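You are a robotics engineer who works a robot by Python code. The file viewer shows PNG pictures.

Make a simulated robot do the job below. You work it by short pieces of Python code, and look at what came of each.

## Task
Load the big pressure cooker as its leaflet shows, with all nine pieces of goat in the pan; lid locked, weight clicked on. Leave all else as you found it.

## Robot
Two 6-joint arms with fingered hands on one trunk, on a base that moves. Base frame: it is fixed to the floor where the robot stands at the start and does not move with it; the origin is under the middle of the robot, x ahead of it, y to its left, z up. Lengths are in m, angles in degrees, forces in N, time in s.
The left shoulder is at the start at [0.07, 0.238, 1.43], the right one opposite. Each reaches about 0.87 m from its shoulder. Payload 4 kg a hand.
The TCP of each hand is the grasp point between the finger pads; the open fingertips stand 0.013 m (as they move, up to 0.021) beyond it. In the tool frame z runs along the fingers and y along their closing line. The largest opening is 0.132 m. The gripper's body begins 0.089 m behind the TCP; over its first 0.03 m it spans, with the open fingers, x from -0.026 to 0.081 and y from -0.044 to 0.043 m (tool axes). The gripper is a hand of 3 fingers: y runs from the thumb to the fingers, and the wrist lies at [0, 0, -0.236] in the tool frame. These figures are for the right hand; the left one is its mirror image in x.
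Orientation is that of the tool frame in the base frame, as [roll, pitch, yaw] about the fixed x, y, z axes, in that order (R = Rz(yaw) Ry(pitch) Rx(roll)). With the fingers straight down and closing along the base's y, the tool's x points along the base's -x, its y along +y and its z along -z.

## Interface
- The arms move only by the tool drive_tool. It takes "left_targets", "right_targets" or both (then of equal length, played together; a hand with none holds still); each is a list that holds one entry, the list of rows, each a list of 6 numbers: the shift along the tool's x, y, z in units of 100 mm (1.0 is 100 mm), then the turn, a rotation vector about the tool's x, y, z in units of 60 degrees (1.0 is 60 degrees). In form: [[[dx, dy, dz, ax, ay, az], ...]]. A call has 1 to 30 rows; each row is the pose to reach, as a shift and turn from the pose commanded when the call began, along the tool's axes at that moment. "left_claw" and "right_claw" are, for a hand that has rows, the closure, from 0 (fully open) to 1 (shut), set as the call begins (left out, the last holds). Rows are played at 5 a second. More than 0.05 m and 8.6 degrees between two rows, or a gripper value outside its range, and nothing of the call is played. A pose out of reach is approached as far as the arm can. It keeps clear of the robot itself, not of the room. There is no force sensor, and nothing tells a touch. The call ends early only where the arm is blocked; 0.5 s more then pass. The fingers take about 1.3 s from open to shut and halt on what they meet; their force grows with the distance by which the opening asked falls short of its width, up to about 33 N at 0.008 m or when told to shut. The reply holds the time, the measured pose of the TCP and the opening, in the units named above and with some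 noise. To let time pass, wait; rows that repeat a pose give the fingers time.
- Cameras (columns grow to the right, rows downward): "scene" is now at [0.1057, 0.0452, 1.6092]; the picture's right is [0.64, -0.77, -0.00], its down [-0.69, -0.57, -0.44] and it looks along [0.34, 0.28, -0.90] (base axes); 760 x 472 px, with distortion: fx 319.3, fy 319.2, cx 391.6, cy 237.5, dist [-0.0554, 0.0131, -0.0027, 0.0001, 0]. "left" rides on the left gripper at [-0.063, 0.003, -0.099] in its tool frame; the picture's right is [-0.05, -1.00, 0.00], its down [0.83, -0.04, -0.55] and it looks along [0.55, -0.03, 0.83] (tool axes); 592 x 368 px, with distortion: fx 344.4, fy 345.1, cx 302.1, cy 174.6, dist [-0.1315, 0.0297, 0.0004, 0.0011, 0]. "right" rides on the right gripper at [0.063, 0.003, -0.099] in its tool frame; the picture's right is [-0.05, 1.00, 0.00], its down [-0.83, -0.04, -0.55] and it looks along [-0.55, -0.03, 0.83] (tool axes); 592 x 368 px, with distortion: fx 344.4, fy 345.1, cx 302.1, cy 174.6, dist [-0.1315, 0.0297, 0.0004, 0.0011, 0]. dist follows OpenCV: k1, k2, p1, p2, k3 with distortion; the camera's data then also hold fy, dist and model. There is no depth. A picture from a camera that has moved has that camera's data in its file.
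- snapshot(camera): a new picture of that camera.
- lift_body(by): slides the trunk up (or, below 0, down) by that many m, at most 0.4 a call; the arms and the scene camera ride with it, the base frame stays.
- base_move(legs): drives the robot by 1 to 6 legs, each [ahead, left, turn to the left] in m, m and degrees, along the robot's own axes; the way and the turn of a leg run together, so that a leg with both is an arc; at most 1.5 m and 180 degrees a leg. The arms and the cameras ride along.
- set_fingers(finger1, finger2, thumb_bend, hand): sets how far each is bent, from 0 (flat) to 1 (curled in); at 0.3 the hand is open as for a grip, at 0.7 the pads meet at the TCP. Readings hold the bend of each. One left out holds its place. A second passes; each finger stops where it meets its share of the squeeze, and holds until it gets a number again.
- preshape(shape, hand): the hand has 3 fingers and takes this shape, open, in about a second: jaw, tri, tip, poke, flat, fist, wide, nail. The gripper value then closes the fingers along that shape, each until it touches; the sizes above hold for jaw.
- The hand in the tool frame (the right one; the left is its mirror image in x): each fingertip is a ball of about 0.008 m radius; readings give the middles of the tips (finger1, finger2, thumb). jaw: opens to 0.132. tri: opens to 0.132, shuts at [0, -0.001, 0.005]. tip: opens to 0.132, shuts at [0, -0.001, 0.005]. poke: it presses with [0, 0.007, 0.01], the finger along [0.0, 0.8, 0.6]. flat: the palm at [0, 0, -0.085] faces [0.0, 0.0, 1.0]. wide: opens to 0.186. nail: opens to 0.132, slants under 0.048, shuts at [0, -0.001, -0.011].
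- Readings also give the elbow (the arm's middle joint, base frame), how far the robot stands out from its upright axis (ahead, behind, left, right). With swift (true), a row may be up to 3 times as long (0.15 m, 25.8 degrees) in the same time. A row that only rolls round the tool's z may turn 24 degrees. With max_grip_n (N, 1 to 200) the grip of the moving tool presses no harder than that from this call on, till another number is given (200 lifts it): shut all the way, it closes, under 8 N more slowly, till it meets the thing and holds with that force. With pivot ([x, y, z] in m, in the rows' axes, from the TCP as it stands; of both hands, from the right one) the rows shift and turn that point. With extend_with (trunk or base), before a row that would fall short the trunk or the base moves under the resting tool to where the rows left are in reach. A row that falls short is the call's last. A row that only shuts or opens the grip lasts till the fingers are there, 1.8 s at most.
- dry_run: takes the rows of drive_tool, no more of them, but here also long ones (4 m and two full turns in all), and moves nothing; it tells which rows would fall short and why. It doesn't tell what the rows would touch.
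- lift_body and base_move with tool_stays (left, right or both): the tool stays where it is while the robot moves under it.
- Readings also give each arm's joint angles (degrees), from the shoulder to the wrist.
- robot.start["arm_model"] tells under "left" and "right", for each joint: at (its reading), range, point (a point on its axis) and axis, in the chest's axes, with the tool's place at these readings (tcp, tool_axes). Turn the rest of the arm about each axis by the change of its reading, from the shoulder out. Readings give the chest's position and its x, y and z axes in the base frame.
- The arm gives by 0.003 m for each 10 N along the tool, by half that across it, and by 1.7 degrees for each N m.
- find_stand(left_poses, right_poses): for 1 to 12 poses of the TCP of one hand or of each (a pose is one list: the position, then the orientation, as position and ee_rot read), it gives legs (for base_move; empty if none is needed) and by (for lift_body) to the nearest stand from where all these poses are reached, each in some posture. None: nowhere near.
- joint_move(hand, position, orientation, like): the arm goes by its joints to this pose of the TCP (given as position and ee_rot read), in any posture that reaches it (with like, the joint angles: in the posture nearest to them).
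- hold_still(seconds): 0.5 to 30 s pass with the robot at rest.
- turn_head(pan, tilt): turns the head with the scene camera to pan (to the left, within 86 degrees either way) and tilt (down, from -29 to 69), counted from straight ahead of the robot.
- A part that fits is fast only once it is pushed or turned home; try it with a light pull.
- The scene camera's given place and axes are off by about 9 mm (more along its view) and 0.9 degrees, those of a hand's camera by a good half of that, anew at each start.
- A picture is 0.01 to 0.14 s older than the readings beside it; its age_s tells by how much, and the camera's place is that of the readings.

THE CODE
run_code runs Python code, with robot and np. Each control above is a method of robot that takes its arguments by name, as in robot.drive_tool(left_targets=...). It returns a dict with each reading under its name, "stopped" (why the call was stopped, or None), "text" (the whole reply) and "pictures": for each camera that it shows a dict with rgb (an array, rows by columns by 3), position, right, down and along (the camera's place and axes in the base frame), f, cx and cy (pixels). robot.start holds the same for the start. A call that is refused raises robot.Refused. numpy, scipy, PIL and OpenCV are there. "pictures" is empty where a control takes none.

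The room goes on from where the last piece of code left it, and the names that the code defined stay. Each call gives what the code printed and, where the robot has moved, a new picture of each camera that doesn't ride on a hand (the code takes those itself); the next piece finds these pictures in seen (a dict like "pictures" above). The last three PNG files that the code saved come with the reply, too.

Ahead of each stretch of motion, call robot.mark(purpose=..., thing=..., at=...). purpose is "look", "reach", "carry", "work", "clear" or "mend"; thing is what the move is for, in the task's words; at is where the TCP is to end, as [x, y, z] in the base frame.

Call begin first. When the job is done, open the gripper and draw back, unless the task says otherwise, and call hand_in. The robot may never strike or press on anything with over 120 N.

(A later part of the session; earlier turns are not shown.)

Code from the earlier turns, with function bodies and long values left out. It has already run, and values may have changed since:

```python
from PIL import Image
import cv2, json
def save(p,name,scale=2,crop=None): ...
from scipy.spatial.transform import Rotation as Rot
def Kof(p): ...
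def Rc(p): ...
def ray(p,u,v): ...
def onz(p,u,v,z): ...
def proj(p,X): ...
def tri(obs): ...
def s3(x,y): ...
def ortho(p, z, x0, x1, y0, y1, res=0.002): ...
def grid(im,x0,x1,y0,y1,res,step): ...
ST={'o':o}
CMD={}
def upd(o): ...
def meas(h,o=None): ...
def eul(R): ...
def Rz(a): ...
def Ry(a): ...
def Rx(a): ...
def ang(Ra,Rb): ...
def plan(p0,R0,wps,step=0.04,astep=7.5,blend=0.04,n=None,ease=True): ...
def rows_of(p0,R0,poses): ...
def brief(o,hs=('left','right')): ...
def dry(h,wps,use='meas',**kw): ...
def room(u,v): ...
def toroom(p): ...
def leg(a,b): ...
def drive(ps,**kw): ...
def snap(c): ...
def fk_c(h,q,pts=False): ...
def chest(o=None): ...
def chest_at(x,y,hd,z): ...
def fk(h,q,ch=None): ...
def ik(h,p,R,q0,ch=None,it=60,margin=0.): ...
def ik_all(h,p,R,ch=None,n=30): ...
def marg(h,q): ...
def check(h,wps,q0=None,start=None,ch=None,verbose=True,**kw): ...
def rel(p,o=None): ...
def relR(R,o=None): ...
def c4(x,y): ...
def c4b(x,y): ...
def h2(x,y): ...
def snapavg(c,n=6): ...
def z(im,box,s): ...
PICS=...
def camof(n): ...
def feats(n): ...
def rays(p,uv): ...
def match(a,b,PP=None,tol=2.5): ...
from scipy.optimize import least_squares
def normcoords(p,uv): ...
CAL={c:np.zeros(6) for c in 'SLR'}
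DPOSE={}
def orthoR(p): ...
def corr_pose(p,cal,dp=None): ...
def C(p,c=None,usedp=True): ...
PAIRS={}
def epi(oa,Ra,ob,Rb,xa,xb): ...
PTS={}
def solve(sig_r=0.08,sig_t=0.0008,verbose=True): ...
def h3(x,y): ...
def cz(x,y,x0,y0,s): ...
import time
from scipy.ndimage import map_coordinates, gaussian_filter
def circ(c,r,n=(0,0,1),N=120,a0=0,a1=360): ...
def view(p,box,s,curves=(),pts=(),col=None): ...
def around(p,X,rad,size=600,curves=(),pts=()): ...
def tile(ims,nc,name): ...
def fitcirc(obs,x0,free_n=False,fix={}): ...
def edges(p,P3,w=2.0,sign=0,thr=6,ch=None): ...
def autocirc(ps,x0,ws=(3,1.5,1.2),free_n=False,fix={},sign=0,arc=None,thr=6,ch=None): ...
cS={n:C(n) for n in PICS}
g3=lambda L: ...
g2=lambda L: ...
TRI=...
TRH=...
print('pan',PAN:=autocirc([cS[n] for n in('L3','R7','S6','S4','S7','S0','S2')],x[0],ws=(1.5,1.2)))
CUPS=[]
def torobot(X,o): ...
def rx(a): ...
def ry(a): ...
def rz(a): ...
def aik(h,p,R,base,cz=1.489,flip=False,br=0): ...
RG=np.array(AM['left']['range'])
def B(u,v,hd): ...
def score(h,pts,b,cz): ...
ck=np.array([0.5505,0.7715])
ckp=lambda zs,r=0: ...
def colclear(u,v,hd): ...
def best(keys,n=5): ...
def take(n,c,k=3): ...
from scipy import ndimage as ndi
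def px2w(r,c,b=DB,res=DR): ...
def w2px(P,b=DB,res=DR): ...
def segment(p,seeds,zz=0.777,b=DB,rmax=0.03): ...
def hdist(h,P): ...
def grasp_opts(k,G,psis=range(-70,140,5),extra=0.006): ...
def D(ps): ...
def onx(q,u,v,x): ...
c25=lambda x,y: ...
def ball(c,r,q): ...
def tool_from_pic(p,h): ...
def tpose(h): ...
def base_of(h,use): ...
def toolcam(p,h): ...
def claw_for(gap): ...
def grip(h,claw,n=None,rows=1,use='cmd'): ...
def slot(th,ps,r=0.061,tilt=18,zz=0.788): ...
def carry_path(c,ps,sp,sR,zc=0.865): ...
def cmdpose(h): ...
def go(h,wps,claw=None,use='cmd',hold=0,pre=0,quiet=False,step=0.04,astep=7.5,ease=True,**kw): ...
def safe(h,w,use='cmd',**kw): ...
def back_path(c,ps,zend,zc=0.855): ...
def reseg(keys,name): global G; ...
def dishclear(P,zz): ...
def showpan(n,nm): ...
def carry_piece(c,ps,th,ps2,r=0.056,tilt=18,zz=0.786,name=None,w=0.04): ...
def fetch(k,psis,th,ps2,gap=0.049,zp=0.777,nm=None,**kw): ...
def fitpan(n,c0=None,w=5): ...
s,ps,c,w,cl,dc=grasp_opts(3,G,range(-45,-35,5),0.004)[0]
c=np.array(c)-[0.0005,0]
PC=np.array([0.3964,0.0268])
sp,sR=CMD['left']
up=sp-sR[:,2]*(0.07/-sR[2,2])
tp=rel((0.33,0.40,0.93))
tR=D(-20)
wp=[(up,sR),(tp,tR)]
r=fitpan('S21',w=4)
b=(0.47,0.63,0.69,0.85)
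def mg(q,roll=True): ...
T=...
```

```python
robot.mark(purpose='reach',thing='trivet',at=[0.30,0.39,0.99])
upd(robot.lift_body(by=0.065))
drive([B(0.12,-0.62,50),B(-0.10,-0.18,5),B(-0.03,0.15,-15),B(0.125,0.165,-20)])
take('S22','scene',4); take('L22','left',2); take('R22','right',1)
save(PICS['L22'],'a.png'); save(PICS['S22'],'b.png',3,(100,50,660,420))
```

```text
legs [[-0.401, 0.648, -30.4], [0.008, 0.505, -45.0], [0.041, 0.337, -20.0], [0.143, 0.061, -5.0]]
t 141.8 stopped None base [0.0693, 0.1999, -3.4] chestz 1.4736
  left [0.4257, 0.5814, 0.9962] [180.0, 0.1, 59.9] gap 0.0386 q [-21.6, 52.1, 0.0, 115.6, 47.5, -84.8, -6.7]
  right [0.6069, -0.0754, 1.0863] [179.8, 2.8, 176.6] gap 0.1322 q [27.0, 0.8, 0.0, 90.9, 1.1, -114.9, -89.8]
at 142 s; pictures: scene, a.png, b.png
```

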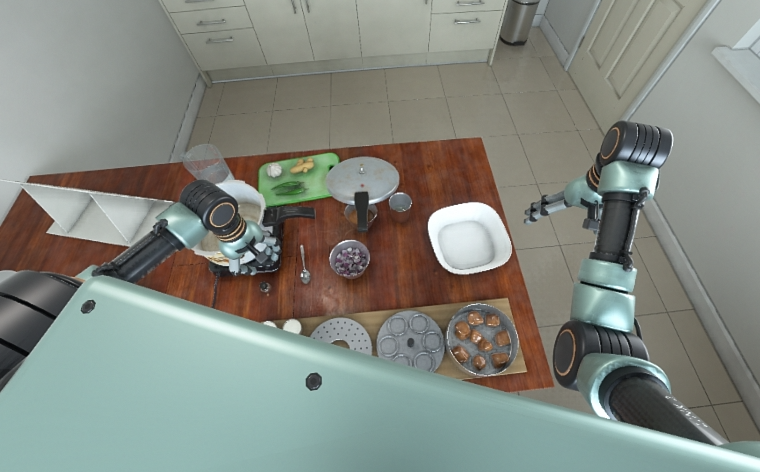

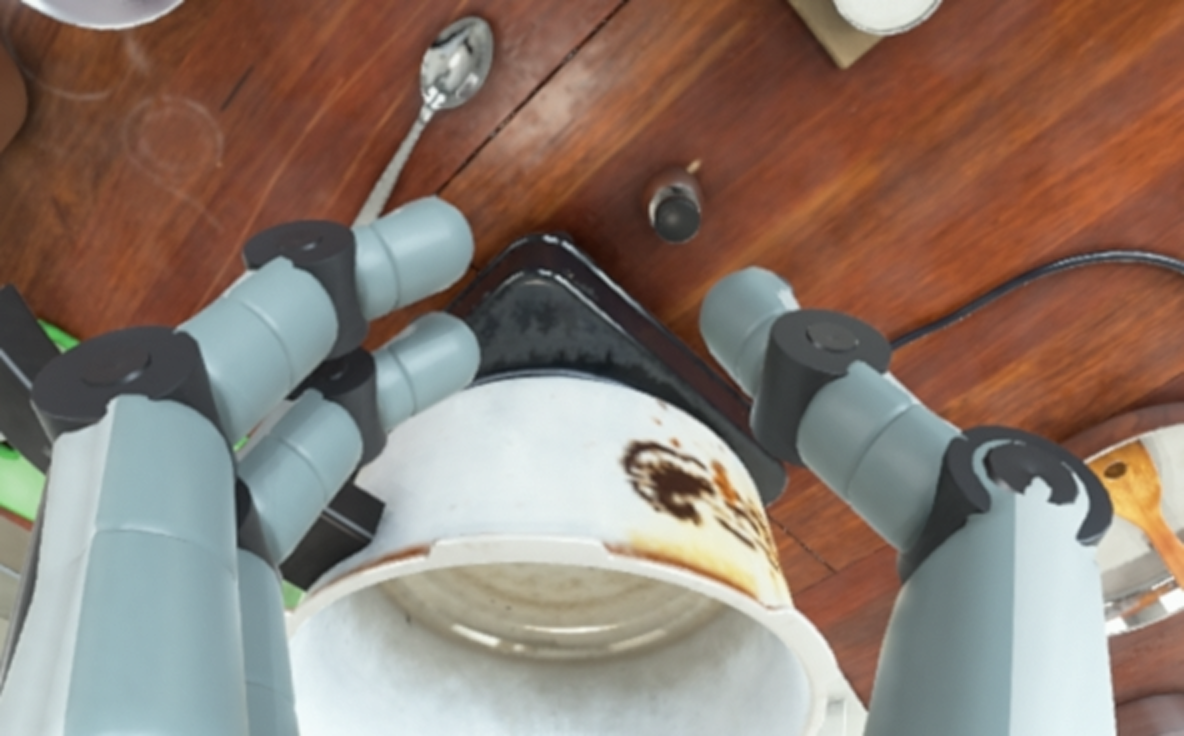

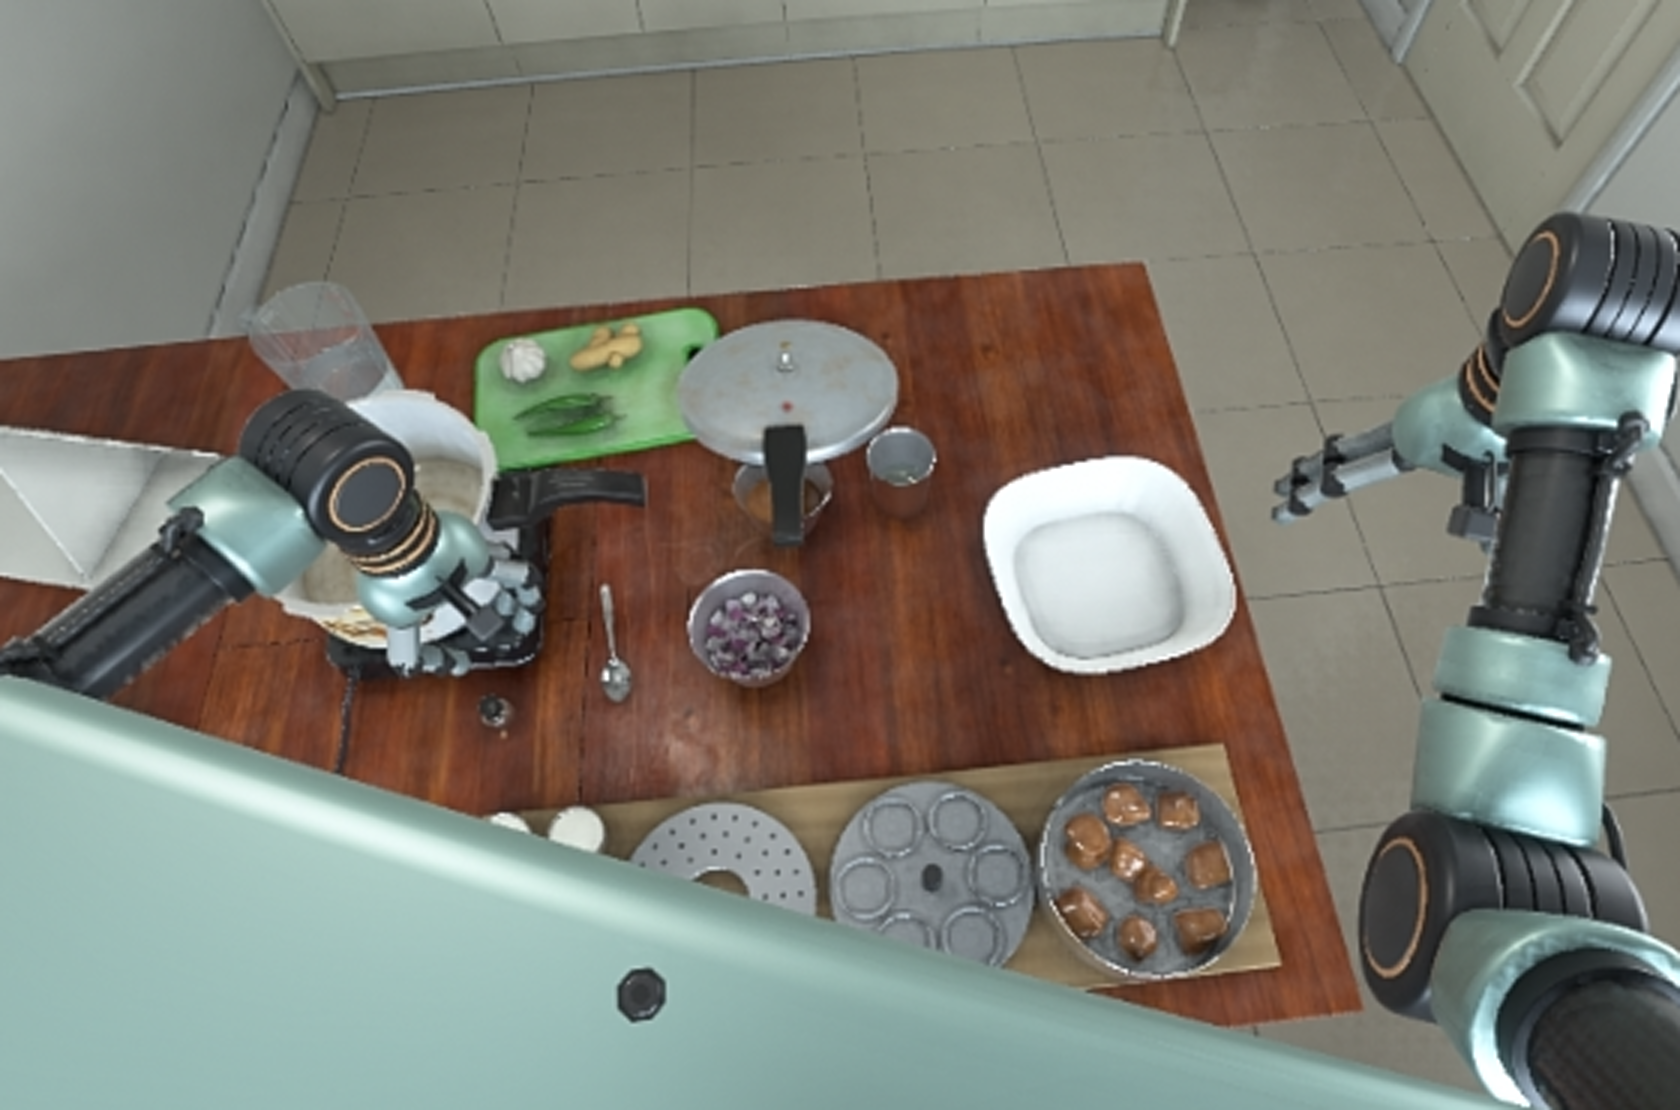

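```python
def addpairs(new,olds,minn=8):
    for a in new:
        for b in olds:
            if a==b or (a,b) in PAIRS or (b,a) in PAIRS: continue
            if np.linalg.norm(PICS[a]['position']-PICS[b]['position'])<0.04: continue
            m=match(a,b,cS,tol=0.6)
            m=[x for x in m if np.linalg.norm(x[2][:2]-[0.70,0.08])>0.15 and np.linalg.norm(x[2][:2]-[0.40,0.02])>0.11 and np.linalg.norm(x[2]-PICS[a]['position'])>0.15]
            if len(m)<minn: continue
            ua=feats(a)[0][[x[0] for x in m]]; ub=feats(b)[0][[x[1] for x in m]]
            PAIRS[a,b]=(np.c_[normcoords(PICS[a],ua),np.ones(len(m))],np.c_[normcoords(PICS[b],ub),np.ones(len(m))])
def solve2(verbose=True):
    ns=sorted({n for k in PAIRS for n in k}|{n for v in PTS.values() for n in v})
    B0={n:(np.array(PICS[n]['position'],float),orthoR(PICS[n])) for n in ns}
    PN={k:{n:np.r_[normcoords(PICS[n],[uv])[0],1] for n,uv in v.items()} for k,v in PTS.items()}
    def rho(r,s): return np.sign(r)*np.sqrt(np.log1p((r/s)**2))
    def f(x,raw=False):
        cal={c:x[6*i:6*i+6] for i,c in enumerate('SLR')}; Rc_={c:Rot.from_rotvec(cal[c][:3]).as_matrix() for c in cal}
        P={n:(o_+R_@cal[n[0]][3:],R_@Rc_[n[0]]) for n,(o_,R_) in B0.items()}; res=[]; rw={}
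        for (a,b),(xa,xb) in PAIRS.items():
            r=epi(*P[a],*P[b],xa,xb); rw[a,b]=r; res.append(rho(r,0.5)*min(1,np.sqrt(40/len(r))))
        for k,v in PN.items():
            A=np.zeros((3,3));bb=np.zeros(3)
            for n,xx in v.items():
                o_,R=P[n]; r=R@xx; r/=np.linalg.norm(r); M=np.eye(3)-np.outer(r,r); A+=M; bb+=M@o_
            X=np.linalg.solve(A,bb); rr=[]
            for n,xx in v.items():
                o_,R=P[n]; c=R.T@(X-o_); rr+=list(330*(c[:2]/c[2]-xx[:2]))
            rw[k]=(X,np.array(rr)); res.append((1 if k[0]=='_' else 2)*rho(np.array(rr),0.7))
        if raw: return rw
        for c in 'SLR':
            s=1 if c=='S' else 0.6
            res.append(cal[c][:3]/np.radians(0.6*s)); res.append(cal[c][3:]/(0.007*s))
        return np.concatenate(res)
    s=least_squares(f,np.concatenate([CAL[c] for c in 'SLR']),x_scale=0.002,max_nfev=40)
    for i,c in enumerate('SLR'): CAL[c]=s.x[6*i:6*i+6]
    DPOSE.clear(); sd=np.sqrt(np.diag(np.linalg.inv(s.jac.T@s.jac))); rw=f(s.x,True)
    for n in PICS: cS[n]=C(n)
    for i,c in enumerate('SLR'): print(c,'rot',np.degrees(CAL[c][:3]).round(2),'t mm',(CAL[c][3:]*1000).round(1),'sd',np.degrees(sd[6*i:6*i+3]).round(2),(sd[6*i+3:6*i+6]*1000).round(1))
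    if verbose:
        print({k:(len(v),round(float(np.median(abs(v))),2)) for k,v in rw.items() if isinstance(k,tuple) and (k[0][0]=='L' or k[1][0]=='L')})
        for k in PTS:
            if k[0]!='_': print(k,rw[k][0],'max',abs(rw[k][1]).max().round(2))
    return rw
for k in [('S0','S3'),('S0','S7'),('S0','S6'),('S1','S6'),('S2','S7')]: PAIRS.pop(k,None)
t0=time.time()
addpairs(['S8','S22','L8','L21','L22','R8','R22'],['S0','S2','S6','S7','S8','S22','L0','L3','L8','L21','L22','R0','R6','R7','R8','R22'])
rw=solve2(); print(time.time()-t0)
b=ST['o']['robot x, y, heading']; czz=ST['o']['chest position'][2]
for dl in range(-180,180,30):
    d=np.array([np.cos(np.radians(dl)),np.sin(np.radians(dl))])
    qa=aik('left',(*(TRI[0][:2]+0.036*d),0.78),D(dl-90),b,czz); qb=aik('left',(*(ck+0.031*d),0.857),D(dl-90),b,czz)
    print(dl,None if qa is None else qa.round(0),round(mg(qa)),None if qb is None else qb.round(0),round(mg(qb)))
```

```text
S rot [ 0.52 -1.08  0.46] t mm [  5.3  -2.3 -14.7] sd [0.02 0.01 0.01] [0.3 0.8 0.8]
L rot [-0.56  0.11  0.07] t mm [ 2.9 -1.5  2.8] sd [0.04 0.04 0.04] [0.4 0.7 0.9]
R rot [ 0.48 -0.01  0.15] t mm [-0.  -1.5 -0.2] sd [0.03 0.03 0.02] [0.4 0.7 0.9]
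{('S6', 'L0'): (11, 0.39), ('S6', 'L3'): (7, 0.22), ('S7', 'L0'): (10, 0.14), ('S7', 'L3'): (7, 0.24), ('L0', 'R6'): (17, 0.34), ('L0', 'R7'): (36, 0.25), ('L7', 'R3'): (8, 0.94), ('S8', 'L0'): (22, 0.39), ('S8', 'L21'): (8, 0.61), ('S22', 'L22'): (8, 0.29), ('L8', 'L3'): (28, 0.28), ('L8', 'L21'): (8, 1.72), ('L21', 'L3'): (15, 0.21), ('L22', 'L0'): (14, 0.28), ('L22', 'R7'): (17, 0.22)}
red [0.8027 0.4465 0.8352] max 0.86
knob [0.352  0.2021 0.8074] max 0.33
hole [0.2964 0.3909 0.7785] max 0.41
tcorner [1.1788 0.0688 0.7522] max 0.77
tcorner2 [ 0.3157 -0.1868  0.7505] max 2.02
mat1 [ 0.3415 -0.113   0.761 ] max 0.78
mat2 [ 0.5369 -0.0531  0.7615] max 1.15
28.328197956085205
-180 [ -34.   -7.    0.   96.   -6.  -61. -177.] -5 [ 22.  37.   0.  33.  37. -65. 150.] 8
-150 [ -33.  -10.    0.   95.   -9.  -61. -147.] -6 [  20.   36.    0.   38.   37.  -67. -177.] -5
-120 [ -31.  -12.    0.   93.  -11.  -62. -117.] -9 [  22.   34.    0.   37.   34.  -67. -146.] 11
-90 [-28. -12.   0.  92. -12. -63. -87.] -10 [  28.   33.    0.   30.   32.  -65. -118.] 6
-60 [-26. -11.   0.  91. -11. -65. -57.] -8 None -99
-30 [-24.  -8.   0.  90.  -8. -66. -27.] -3 None -99
0 [-23.  -5.   0.  90.  -5. -67.   3.] 3 None -99
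30 [-24.  -3.   0.  91.  -2. -67.  33.] 9 None -99
60 [-26.  -1.   0.  92.  -0. -66.  63.] 13 None -99
90 [-29.   0.   0.  94.   0. -64.  93.] 14 None -99
120 [-32.  -1.   0.  95.  -1. -63. 123.] 12 None -99
150 [-34.  -3.   0.  96.  -3. -62. 153.] 7 [ 33.  36.   0.  16.  35. -60. 112.] -3
at 142 s; pictures: none, as the robot has not moved
```

```python
TRI=autocirc([cS[n] for n in('L0','R7','S6','S4','S5','S8','S21')],TRI[0],ws=(2,1.2),sign=-1,ch=2); TRH=autocirc([cS[n] for n in('L0','R7','S6','S4','S5','R6','S8')],TRH[0],ws=(2,1.2),sign=1,ch=2); print(TRI,TRH)
def dvec(a): return np.array([np.cos(np.radians(a)),np.sin(np.radians(a))])
dl=30; tc=TRI[0][:2]+0.0365*dvec(dl)
wp=[((*tc,0.835),D(dl-90))]
if safe('left',wp+[((*tc,0.779),D(dl-90))],astep=8.4):
    robot.mark(purpose='reach',thing='trivet',at=[*map(float,tc),0.779])
    go('left',wp,astep=8.4,max_grip_n=16,claw=0.5)
    o=upd(robot.set_fingers(finger1=0.35,finger2=0.35,thumb_bend=0.63,hand='left')); print(o['left_fingertips'],o['left_bend'])
    p=take('L23','left',2)
    tips=[np.r_[tc,0.7795]+D(dl-90)@np.array(t) for t in o['left_fingertips']]
    Image.fromarray(view(p,np.array([0,0,592,368]),2.5,[circ(TRI[0][:3],TRI[0][3]),circ(TRH[0][:3],TRH[0][3])]+[circ(t,0.008,N=24) for t in tips])).save('a.png')
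```

```text
(array([0.2935, 0.3904, 0.7769, 0.0901]), 0.16, 799) (array([0.2936, 0.3903, 0.7767, 0.0297]), 0.15, 840)
rows 11 worst 0.0000 margin 21.0 maxjump 8.1 q_end [-25.  -2.   0.  91.  -2. -66.  33.]
left t 144.1 at [0.3273 0.4108 0.8362] err mm [2.2 2.2 1.2] rot err [ 0.02  0.11 -0.04] gap 0.0654 q [-28.7, -1.9, 0.0, 104.6, -1.6, -75.9, 32.8] chest 1.4735
[[-0.0118, 0.0607, 0.0052], [0.012, 0.0622, 0.0047], [0.0007, -0.0211, 0.0048]] [0.38, 0.37, 0.63]
at 145 s; pictures: scene, a.png
```

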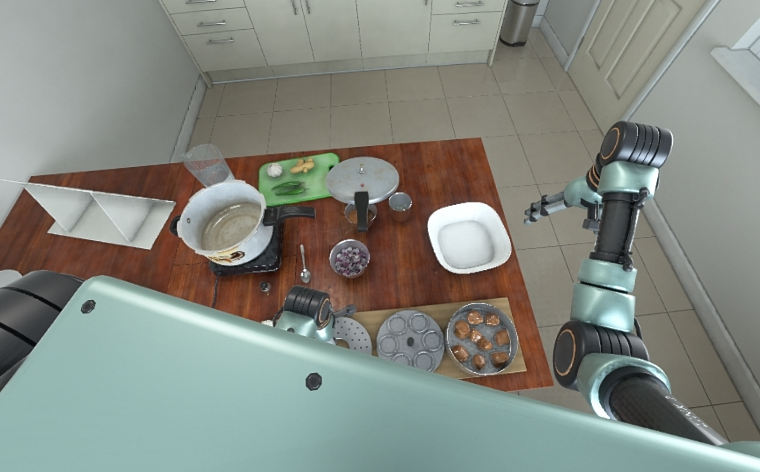

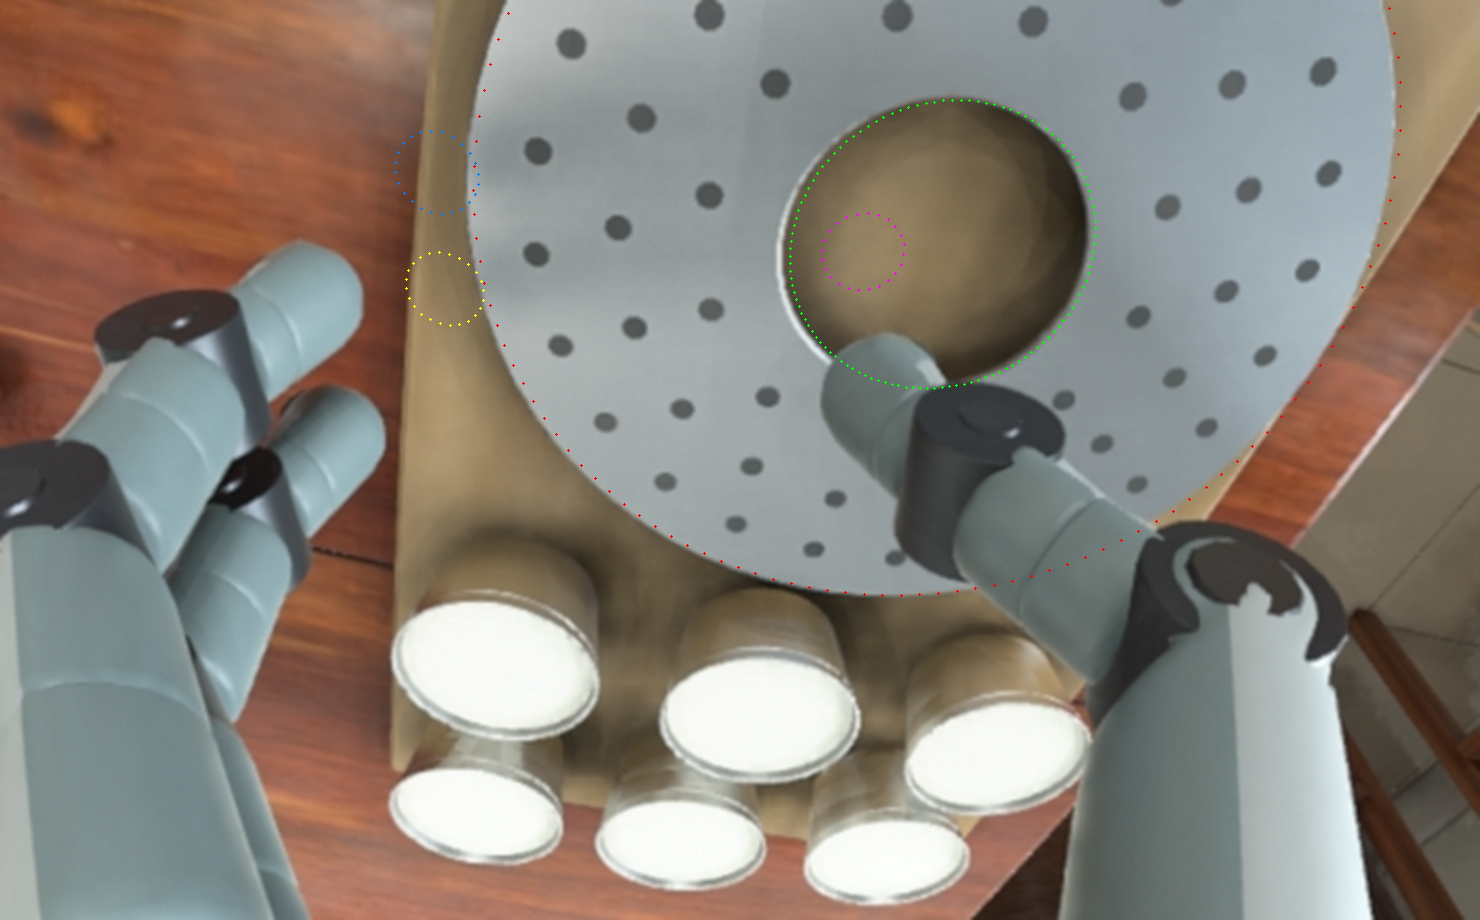

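```python
def dots(n,zz=0.777):
    p=cS[n]; b=(0.19,0.40,0.285,0.495); res=0.0004
    g=ortho(p,zz,*b,res).astype(float).mean(2); s=gaussian_filter(g,4); bg=ndi.median_filter(s,size=31); d=(bg-s)/np.maximum(bg,1)
    mx=(d==ndi.maximum_filter(d,size=21))&(d>0.07)&(bg>90); out=[]
    for r,c in zip(*np.nonzero(mx)):
        if min(r,c)<15 or r>len(g)-16 or c>g.shape[1]-16: continue
        w=np.maximum(d[r-12:r+13,c-12:c+13]-0.3*d[r,c],0); rr,cc=np.indices(w.shape)
        if max(w[0].max(),w[-1].max(),w[:,0].max(),w[:,-1].max())>0: continue
        X=np.array([b[1]-(r-12+(w*rr).sum()/w.sum())*res,b[3]-(c-12+(w*cc).sum()/w.sum())*res,zz])
        if 0.04<np.linalg.norm(X[:2]-TRI[0][:2])<0.084: out.append((X,proj(p,X)[0]))
    return out
DT={n:dots(n) for n in('L0','L23','R7','R6','S8','S22','S6')}
ref=DT['L0']; 
for n in DT:
    dd=[min((X-Y for Y,_ in ref),key=np.linalg.norm)[:2] for X,_ in DT[n]]; dd=np.array([x for x in dd if np.linalg.norm(x)<0.005]); print(n,len(DT[n]),len(dd),(dd.mean(0)*1000).round(2) if len(dd) else '')
for i,(Y,uv) in enumerate(ref):
    d={n:tuple(u) for n in DT for X,u in DT[n] if np.linalg.norm(X-Y)<0.004}
    if len(d)>=3 and i%2==0: PTS['_t%d'%i]=d
addpairs(['L23'],['S0','S8','S22','L0','L22','R6','R7','S6'])
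rw=solve2(False); print(np.mean([abs(v[1]).mean() for k,v in rw.items() if k[0]=='_']),np.mean([v[0][2] for k,v in rw.items() if k[0]=='_']))
DT={n:dots(n) for n in DT}; ref=DT['L0']
for n in DT:
    dd=[min((X-Y for Y,_ in ref),key=np.linalg.norm)[:2] for X,_ in DT[n]]; dd=np.array([x for x in dd if np.linalg.norm(x)<0.005]); print(n,len(DT[n]),len(dd),(dd.mean(0)*1000).round(2) if len(dd) else '')
```

```text
L0 51 51 [0. 0.]
L23 32 30 [1.21 0.56]
R7 46 43 [-0.58  0.49]
R6 38 37 [ 0.85 -0.33]
S8 22 20 [ 0.78 -0.95]
S22 24 21 [-0.15 -0.24]
S6 8 7 [ 0.36 -1.41]
S rot [ 0.5  -1.09  0.46] t mm [  5.4  -3.4 -15.2] sd [0.02 0.01 0.01] [0.3 0.7 0.8]
L rot [-0.52  0.01 -0.02] t mm [ 4.1 -1.   1.8] sd [0.03 0.03 0.03] [0.2 0.6 0.9]
R rot [0.52 0.   0.16] t mm [ 0.2 -0.4 -1. ] sd [0.02 0.03 0.02] [0.4 0.7 0.8]
0.1994353672078495 0.778293565900893
L0 51 51 [0. 0.]
L23 32 30 [0.23 0.75]
R7 44 41 [-1.84  0.74]
R6 38 37 [-0.29 -1.22]
S8 21 19 [-0.07  0.32]
S22 24 21 [0.24 0.58]
S6 6 5 [-0.58 -1.25]
at 145 s; pictures: none, as the robot has not moved
```

```python
CAL['L'][3]=0.0032
for n in PICS: cS[n]=C(n)
def goto(h,p,R=None,comp=(1,1,0),via=None,**kw):
    """aim so that the measured TCP lands on p: take the present tracking error off"""
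    if h not in CMD: CMD[h]=cmdpose(h)
    pa,Ra=tpose(h); e=(pa-CMD[h][0])*np.array(comp); R=CMD[h][1] if R is None else R
    w=[((np.array(v[0])-e),)+tuple(v[1:]) for v in (via or [])]+[(np.array(p)-e,R)]
    return go(h,w,**kw)
goto('left',(0.3268,0.4094,0.778),step=0.022)
p=take('L24','left',2); o=ST['o']; print(o['left_fingertips'],o['left_bend'])
tp,tR=tpose('left'); tips=[tp+tR@np.array(t) for t in o['left_fingertips']]; print(np.array(tips))
Image.fromarray(view(p,np.array([0,0,592,368]),2.5,[circ([0.295,0.391,0.7778],0.09),circ([0.295,0.391,0.7778],0.03)]+[ball(t,0.008,p) for t in tips])).save('a.png')
```

```text
left t 146.8 at [0.3237 0.4079 0.7815] err mm [-0.5  0.7  3.5] rot err [-0.28  0.45 -0.19] gap 0.0714 q [-24.7, -1.8, 0.0, 91.2, -1.5, -67.0, 33.0] chest 1.4739
[[-0.0117, 0.0659, 0.0056], [0.0125, 0.0661, 0.0048], [0.0001, -0.0206, 0.003]] [0.35, 0.35, 0.63]
[[0.3867 0.4305 0.7753]
 [0.3748 0.4516 0.7761]
 [0.3058 0.3977 0.7787]]
at 147 s; pictures: scene, a.png
```

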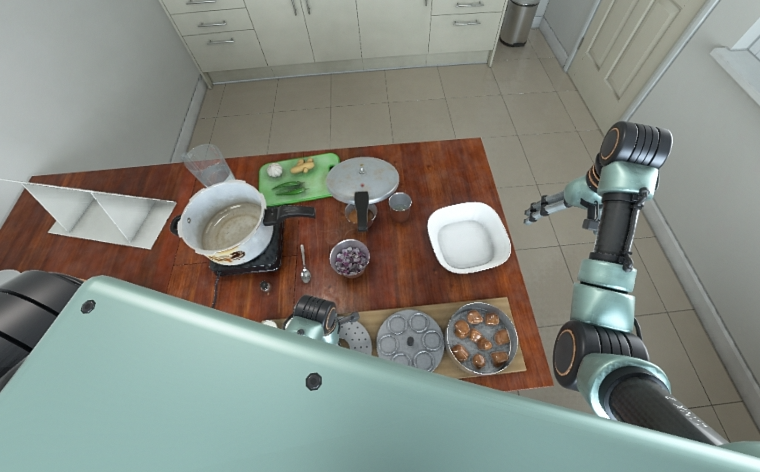

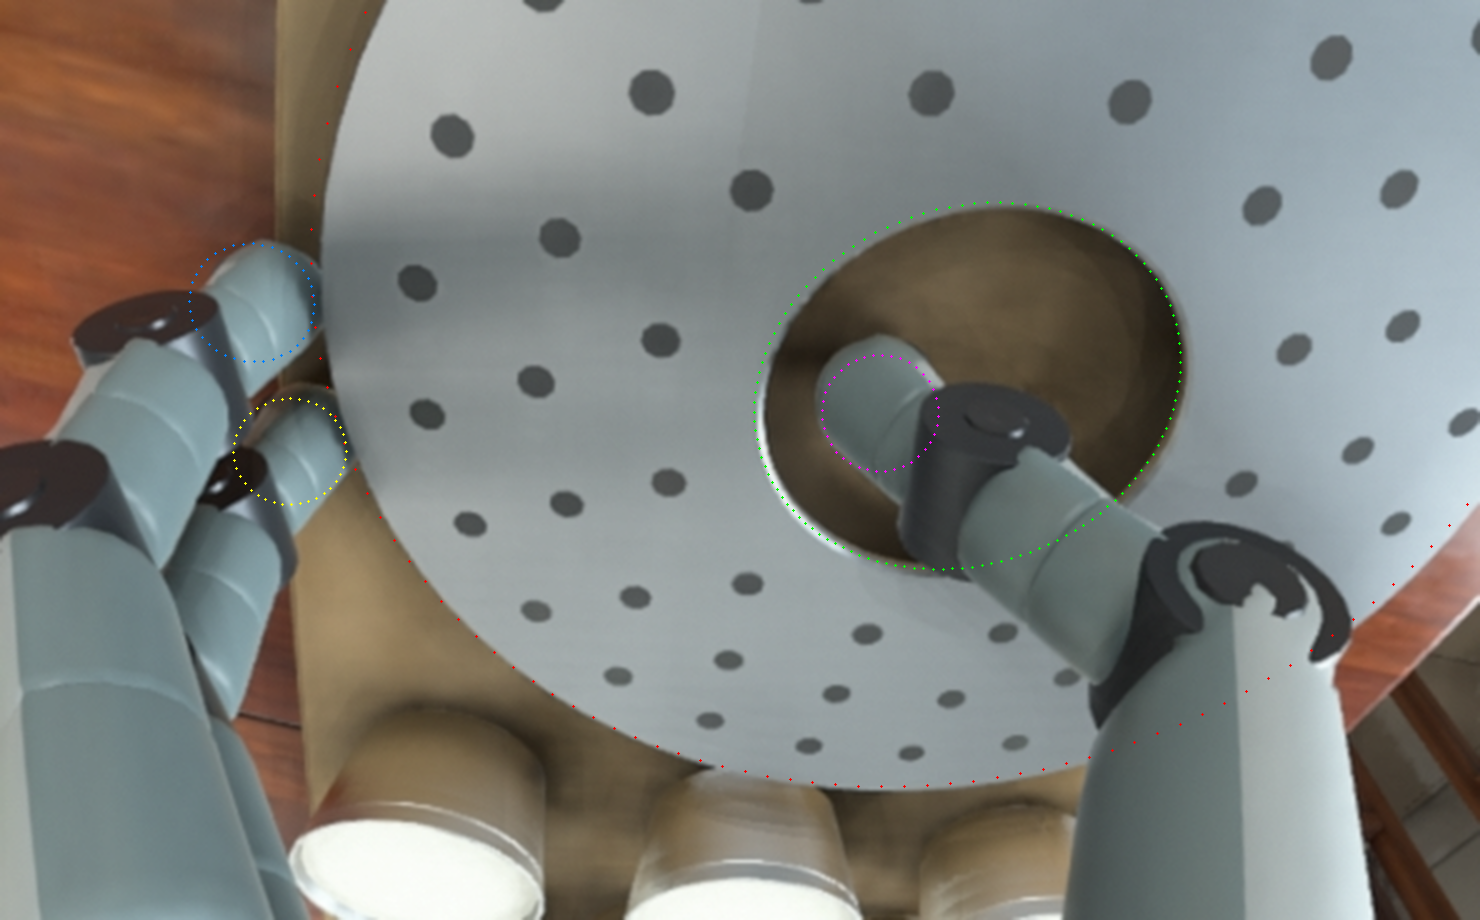

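```python
cp,cR=CMD['left']
go('left',[(cp+np.r_[0.003*dvec(30),-0.0025],cR)])
o=upd(robot.set_fingers(finger1=0.40,finger2=0.40,thumb_bend=0.72,hand='left')); print(o['left_fingertips'],o['left_bend'],tpose('left')[0])
take('L25','left',1)
cp,cR=CMD['left']
robot.mark(purpose='carry',thing='trivet',at=[0.537,0.743,0.857])
o=go('left',[(cp+[0,0,0.035],cR)],step=0.015); print(o['left_fingertips'],o['left_bend'])
take('L26','left',1)
tile([z(PICS[n]['rgb'],(0,0,592,368),1.5) for n in('L25','L26')],2,'a.png')
```

```text
left t 147.5 at [0.326  0.4076 0.7814] err mm [-0.7 -1.1  5.9] rot err [ 0.05 -0.04 -0.08] gap 0.0685 q [-24.5, -1.8, 0.0, 91.0, -1.8, -66.5, 33.3] chest 1.4746
[[-0.0117, 0.0561, 0.0057], [0.0118, 0.0631, 0.0057], [0.0003, -0.0157, 0.0043]] [0.41, 0.37, 0.66] [0.3272 0.4075 0.783 ]
left t 150.1 at [0.3286 0.4095 0.8117] err mm [1.8 0.8 1.2] rot err [-0.12 -0.   -0.22] gap 0.058 q [-26.8, -1.9, 0.0, 98.6, -1.6, -71.7, 32.9] chest 1.474
[[-0.0118, 0.0576, 0.0047], [0.0118, 0.0631, 0.0057], [-0.0001, -0.0145, 0.0041]] [0.4, 0.37, 0.67]
at 150 s; pictures: scene, a.png
```

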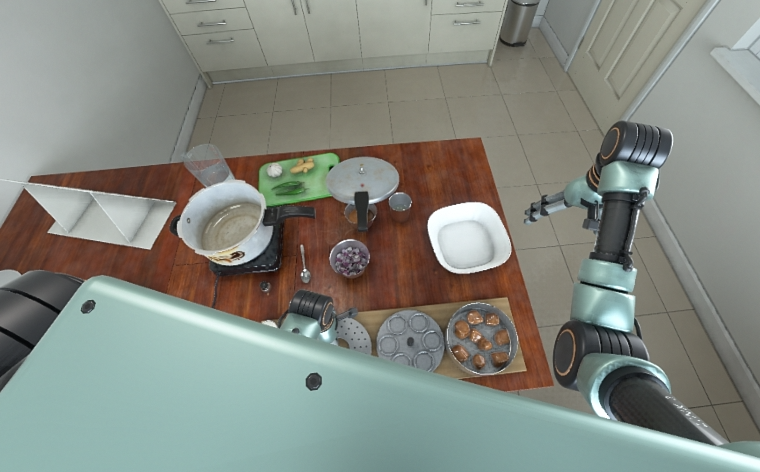

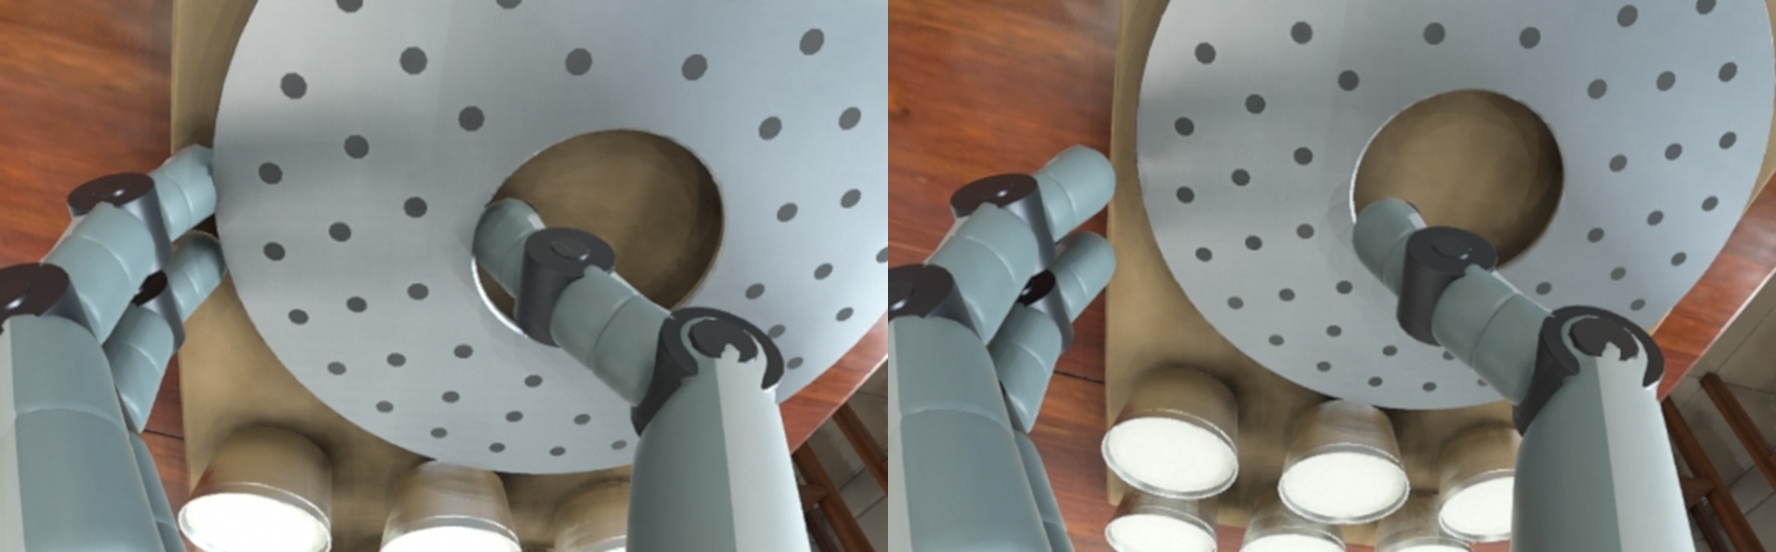

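```python
def ortho_room(p,zz,u0,u1,v0,v1,res):
    q=dict(p); Rr_=Rz(-16.6)
    for k in('position','right','down','along'): q[k]=Rr_@p[k]
    return ortho(q,zz,u0,u1,v0,v1,res)
b=(-1.0,2.8,-1.6,1.5)
tile([grid(ortho_room(cS[n],0,*b,0.007),*b,0.007,10)[:540,:440] for n in('S2','S3','S4','S7','S22','L3','L5','L8','L7','R0','R3','R22')],4,'a.png')
```

```text
at 150 s; pictures: a.png
```

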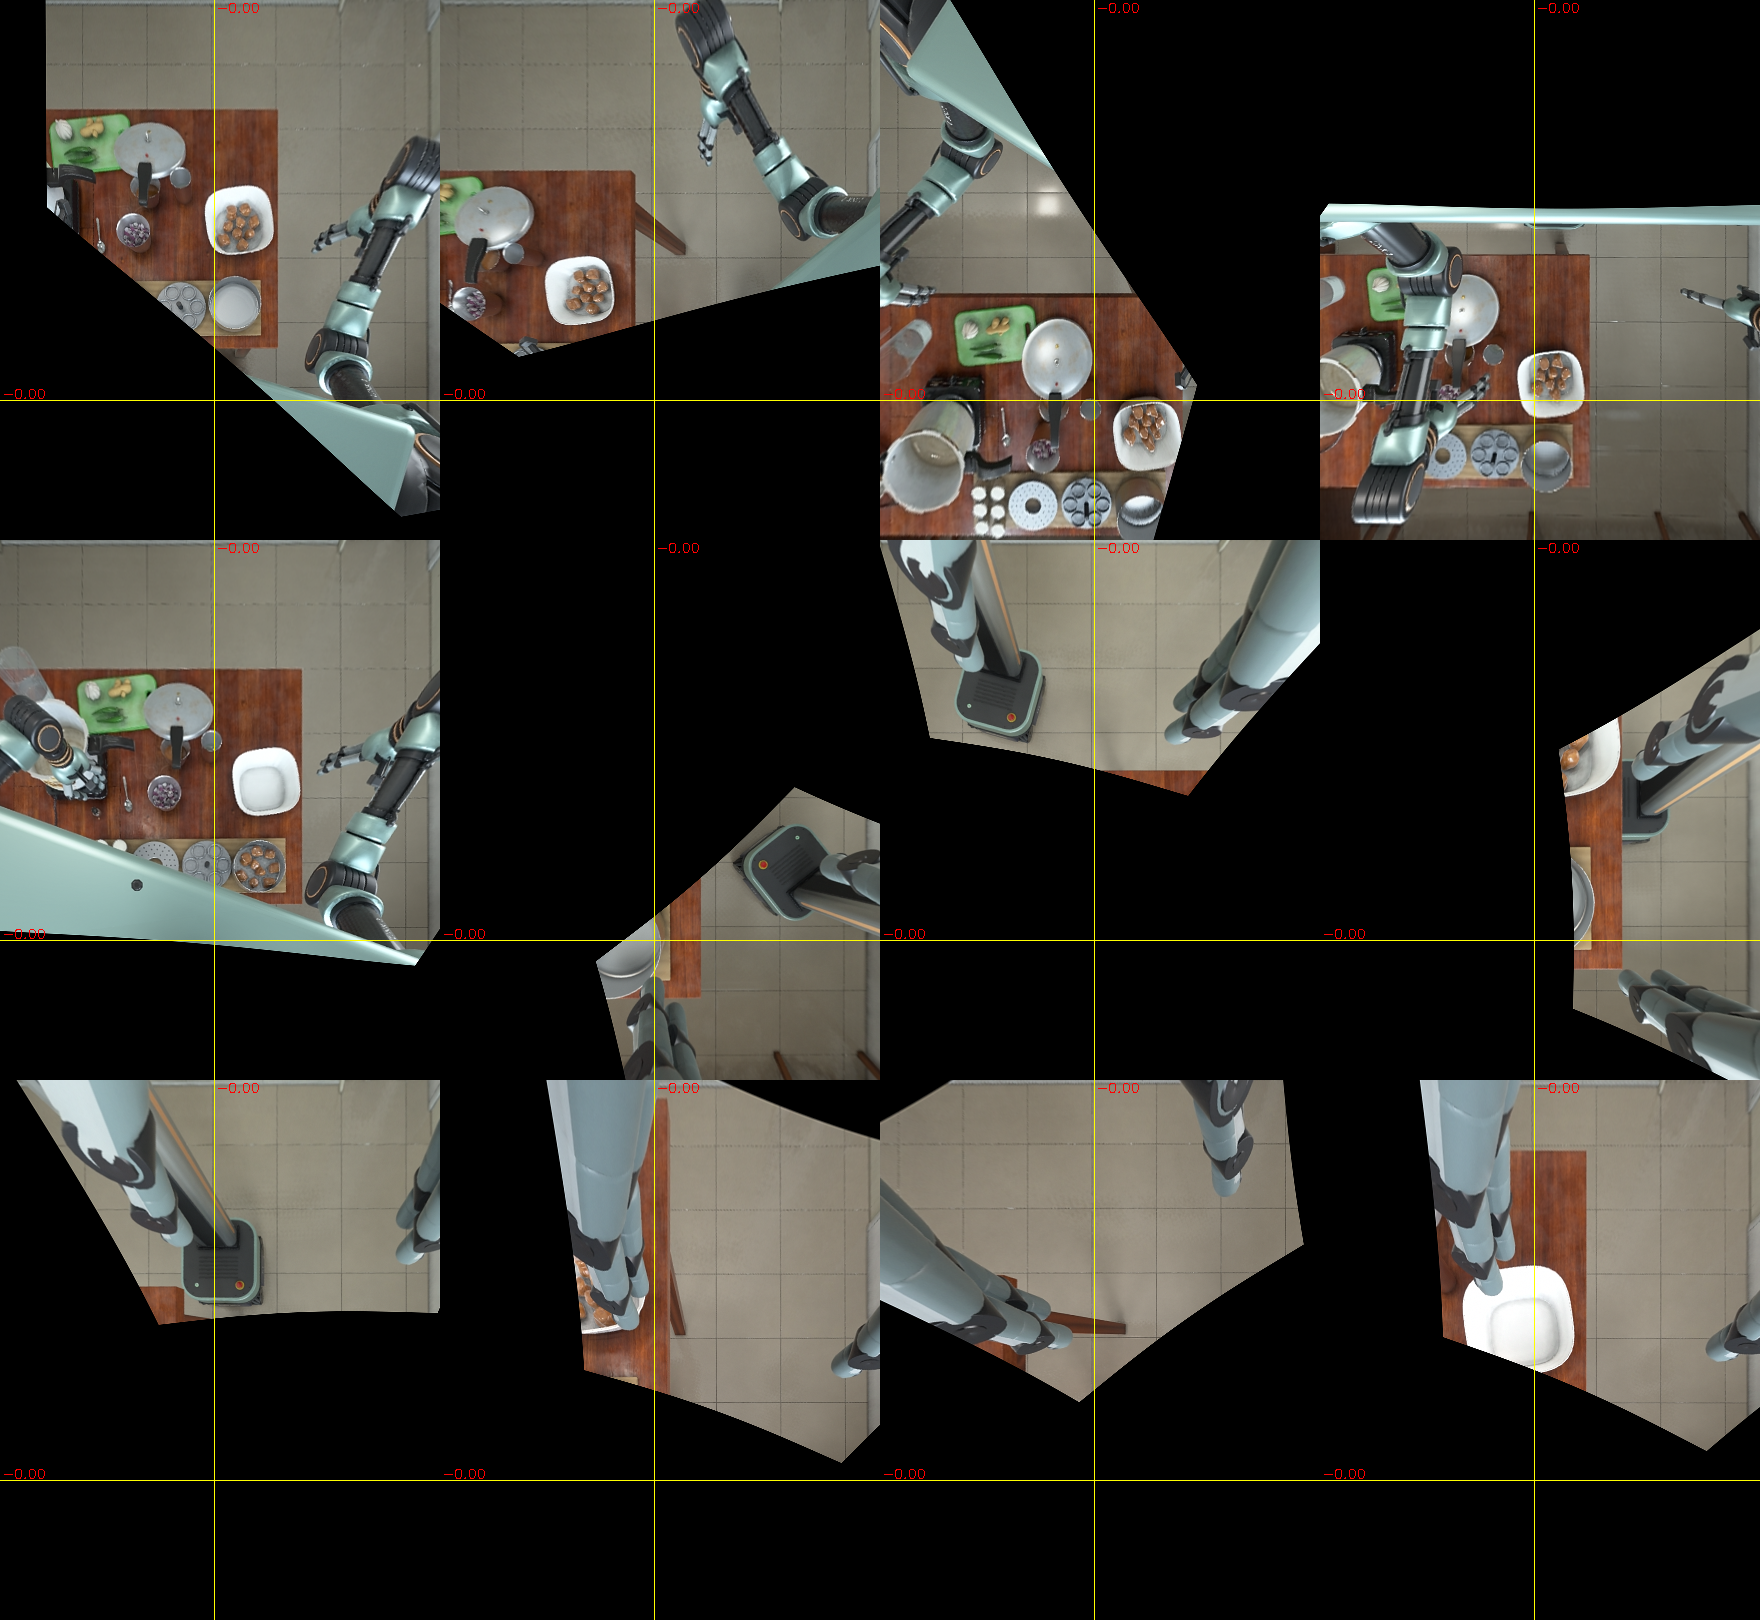

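```python
GRID=np.array([16.6,0.094,0.005,0.45])
def floor_obs(n,w=3.0):
    p=cS[n]; im=p['rgb'].astype(float); g=im.mean(2); H_,W_=g.shape; Rg=Rz(GRID[0]); out=[]
    for axis in(0,1):
        for k in range(-4,8):
            s=np.arange(-1.5,2.7,0.05); s=s[np.abs((s-GRID[2-axis]+0.225)%0.45-0.225)>0.03]
            P=np.zeros((len(s),3)); P[:,axis]=GRID[1+axis]+k*GRID[3]; P[:,1-axis]=s
            ok=(P[:,0]>-0.7)&(P[:,0]<2.6)&(P[:,1]>-1.45)&(P[:,1]<1.45); P=P[ok]
            if not len(P): continue
            P2=P.copy(); P2[:,1-axis]+=0.01; P=P@Rg.T; P2=P2@Rg.T
            Xc=(P-p['position'])@Rc(p); ok=(Xc[:,2]>0.3)&(np.hypot(Xc[:,0],Xc[:,1])<1.3*Xc[:,2])&(np.linalg.norm(Xc,axis=1)<2.4)
            if ok.sum()==0: continue
            a=proj(p,P[ok]); b=proj(p,P2[ok])
            for c,c2 in zip(a,b):
                if not(8<c[0]<W_-8 and 8<c[1]<H_-8): continue
                t=(c2-c)/np.linalg.norm(c2-c); nr=np.array([t[1],-t[0]]); ts=np.arange(-w-2,w+2.01,0.25)
                q=c+ts[:,None,None]*nr+np.arange(-3,4)[None,:,None]*t
                pr=map_coordinates(g,[q[...,1],q[...,0]],order=1).mean(1); bg=np.median(pr); d=bg-pr; j=d.argmax()
                col=im[int(c[1]+4*nr[1]),int(c[0]+4*nr[0])]
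                if not(3<col[0]-col[2]<32 and -4<col[0]-col[1]<14 and bg>70): continue
                if d[j]<6 or j<7 or j>len(ts)-8: continue
                rest=np.r_[d[:max(j-7,1)],d[j+8:]]
                if abs(rest).max()>0.45*d[j]: continue
                ww=np.maximum(d[j-6:j+7],0); out.append((axis,k,*(c+nr*(ww*ts[j-6:j+7]).sum()/ww.sum())))
    return np.array(out).reshape(-1,4)
FL={n:floor_obs(n) for n in('S0','S1','S2','S3','S4','S5','S6','S7','S8','S22','L0','L3','L4','L5','L6','L7','L8','R0','R3','R4','R8','R22')}
print({n:len(v) for n,v in FL.items()})
def solve3(freez=False):
    global GRID
    ns=sorted({n for k in PAIRS for n in k}|{n for v in PTS.values() for n in v}|set(FL))
    B0={n:(np.array(PICS[n]['position'],float),orthoR(PICS[n])) for n in ns}
    PN={k:{n:np.r_[normcoords(PICS[n],[uv])[0],1] for n,uv in v.items()} for k,v in PTS.items()}
    FN={n:np.c_[normcoords(PICS[n],v[:,2:]),np.ones(len(v))] for n,v in FL.items() if len(v)>4}
    def rho(r,s): return np.sign(r)*np.sqrt(np.log1p((r/s)**2))
    def f(x,raw=False):
        cal={c:x[6*i:6*i+6] for i,c in enumerate('SLR')}; Rc_={c:Rot.from_rotvec(cal[c][:3]).as_matrix() for c in cal}; gr=x[18:22]; zf=x[22] if freez else 0
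        P={n:(o_+R_@cal[n[0]][3:],R_@Rc_[n[0]]) for n,(o_,R_) in B0.items()}; res=[]; rw={}
        for (a,b),(xa,xb) in PAIRS.items():
            r=epi(*P[a],*P[b],xa,xb); rw[a,b]=r; res.append(rho(r,0.5)*min(1,np.sqrt(40/len(r))))
        for k,v in PN.items():
            A=np.zeros((3,3));bb=np.zeros(3)
            for n,xx in v.items():
                o_,R=P[n]; r=R@xx; r/=np.linalg.norm(r); M=np.eye(3)-np.outer(r,r); A+=M; bb+=M@o_
            X=np.linalg.solve(A,bb); rr=[]
            for n,xx in v.items():
                o_,R=P[n]; c=R.T@(X-o_); rr+=list(330*(c[:2]/c[2]-xx[:2]))
            rw[k]=(X,np.array(rr)); res.append((0.6 if k[0]=='_' else 1.5)*rho(np.array(rr),0.7))
        Rg=rz(gr[0])
        for n,xx in FN.items():
            o_,R=P[n]; r=xx@R.T@Rg; o_=o_@Rg; t=(zf-o_[2])/r[:,2]; X=o_+r*t[:,None]; ax=FL[n][:,0].astype(int); ii=np.arange(len(X))
            dd=X[ii,ax]-(gr[1+ax]+FL[n][:,1]*gr[3]); sc=np.abs(r[:,2])/np.hypot(r[:,2],r[ii,ax])
            e=dd*sc/t*330; rw['F'+n]=e; res.append(rho(e,0.4)*min(1,np.sqrt(50/len(e))))
        if raw: return rw
        for c in 'SLR':
            s=1 if c=='S' else 0.6
            res.append(cal[c][:3]/np.radians(0.6*s)); res.append(cal[c][3:]/(0.008*s))
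        res.append([x[22]/0.1]); return np.concatenate(res)
    s=least_squares(f,np.r_[np.concatenate([CAL[c] for c in 'SLR']),np.radians(GRID[0]),GRID[1:],0],x_scale=0.002,max_nfev=40)
    for i,c in enumerate('SLR'): CAL[c]=s.x[6*i:6*i+6]
    GRID=np.r_[np.degrees(s.x[18]),s.x[19:22]]
    sd=np.sqrt(np.diag(np.linalg.inv(s.jac.T@s.jac))); rw=f(s.x,True)
    for n in PICS: cS[n]=C(n)
    for i,c in enumerate('SLR'): print(c,'rot',np.degrees(CAL[c][:3]).round(2),'t mm',(CAL[c][3:]*1000).round(1),'sd',np.degrees(sd[6*i:6*i+3]).round(2),(sd[6*i+3:6*i+6]*1000).round(1))
    print('grid',GRID,'zf',s.x[22],{n:round(float(np.median(abs(rw['F'+n]))),2) for n in FN})
    print({k:rw[k][0].round(4).tolist() for k in PTS if k[0]!='_'},'dots z',np.mean([v[0][2] for k,v in rw.items() if k[0]=='_']))
    return rw
rw=solve3(True); rw=solve3()
```

```text
{'S0': 53, 'S1': 6, 'S2': 71, 'S3': 133, 'S4': 66, 'S5': 24, 'S6': 28, 'S7': 114, 'S8': 73, 'S22': 54, 'L0': 8, 'L3': 45, 'L4': 110, 'L5': 89, 'L6': 115, 'L7': 138, 'L8': 89, 'R0': 167, 'R3': 201, 'R4': 11, 'R8': 72, 'R22': 162}
S rot [ 0.59 -1.12  0.44] t mm [  6.   -2.3 -16.1] sd [0.01 0.01 0.01] [0.3 0.6 0.7]
L rot [-0.61  0.05  0.05] t mm [ 3.6 -0.4 -0.2] sd [0.01 0.02 0.02] [0.2 0.6 0.8]
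R rot [0.43 0.06 0.17] t mm [-0.5 -0.5 -1.5] sd [0.02 0.02 0.02] [0.3 0.7 0.8]
grid [16.636   0.0941  0.0211  0.4529] zf -0.0023084072984993717 {'S0': 0.1, 'S1': 0.04, 'S2': 0.11, 'S3': 0.12, 'S4': 0.13, 'S5': 0.18, 'S6': 0.12, 'S7': 0.11, 'S8': 0.11, 'S22': 0.14, 'L0': 0.35, 'L3': 0.3, 'L4': 0.28, 'L5': 0.8, 'L6': 0.13, 'L7': 0.68, 'L8': 0.93, 'R0': 0.35, 'R3': 0.33, 'R4': 0.08, 'R8': 0.18, 'R22': 0.23}
{'red': [0.8026, 0.4465, 0.837], 'knob': [0.3525, 0.2019, 0.8103], 'hole': [0.2964, 0.3905, 0.7806], 'tcorner': [1.1789, 0.0691, 0.7541], 'tcorner2': [0.3155, -0.187, 0.7529], 'mat1': [0.3414, -0.1129, 0.7636], 'mat2': [0.5369, -0.0532, 0.7637]} dots z 0.7797277020908255
S rot [ 0.6  -1.11  0.45] t mm [  5.8  -3.1 -17.4] sd [0.01 0.01 0.01] [0.3 0.5 0.4]
L rot [-0.61  0.03  0.06] t mm [ 3.7  0.6 -1.8] sd [0.01 0.02 0.02] [0.2 0.3 0.4]
R rot [0.42 0.05 0.18] t mm [-0.4  0.7 -2.8] sd [0.02 0.02 0.01] [0.3 0.4 0.5]
grid [16.6222  0.0944  0.0213  0.4528] zf 0.0 {'S0': 0.09, 'S1': 0.1, 'S2': 0.14, 'S3': 0.12, 'S4': 0.12, 'S5': 0.18, 'S6': 0.15, 'S7': 0.1, 'S8': 0.12, 'S22': 0.14, 'L0': 0.33, 'L3': 0.29, 'L4': 0.28, 'L5': 0.78, 'L6': 0.13, 'L7': 0.73, 'L8': 0.92, 'R0': 0.34, 'R3': 0.35, 'R4': 0.03, 'R8': 0.16, 'R22': 0.23}
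{'red': [0.8026, 0.4464, 0.8386], 'knob': [0.3526, 0.2019, 0.8122], 'hole': [0.2964, 0.3906, 0.7823], 'tcorner': [1.1788, 0.0691, 0.7558], 'tcorner2': [0.3155, -0.1869, 0.7546], 'mat1': [0.3414, -0.1128, 0.7653], 'mat2': [0.537, -0.053, 0.7654]} dots z 0.7815947444839767
at 150 s; pictures: none, as the robot has not moved
```

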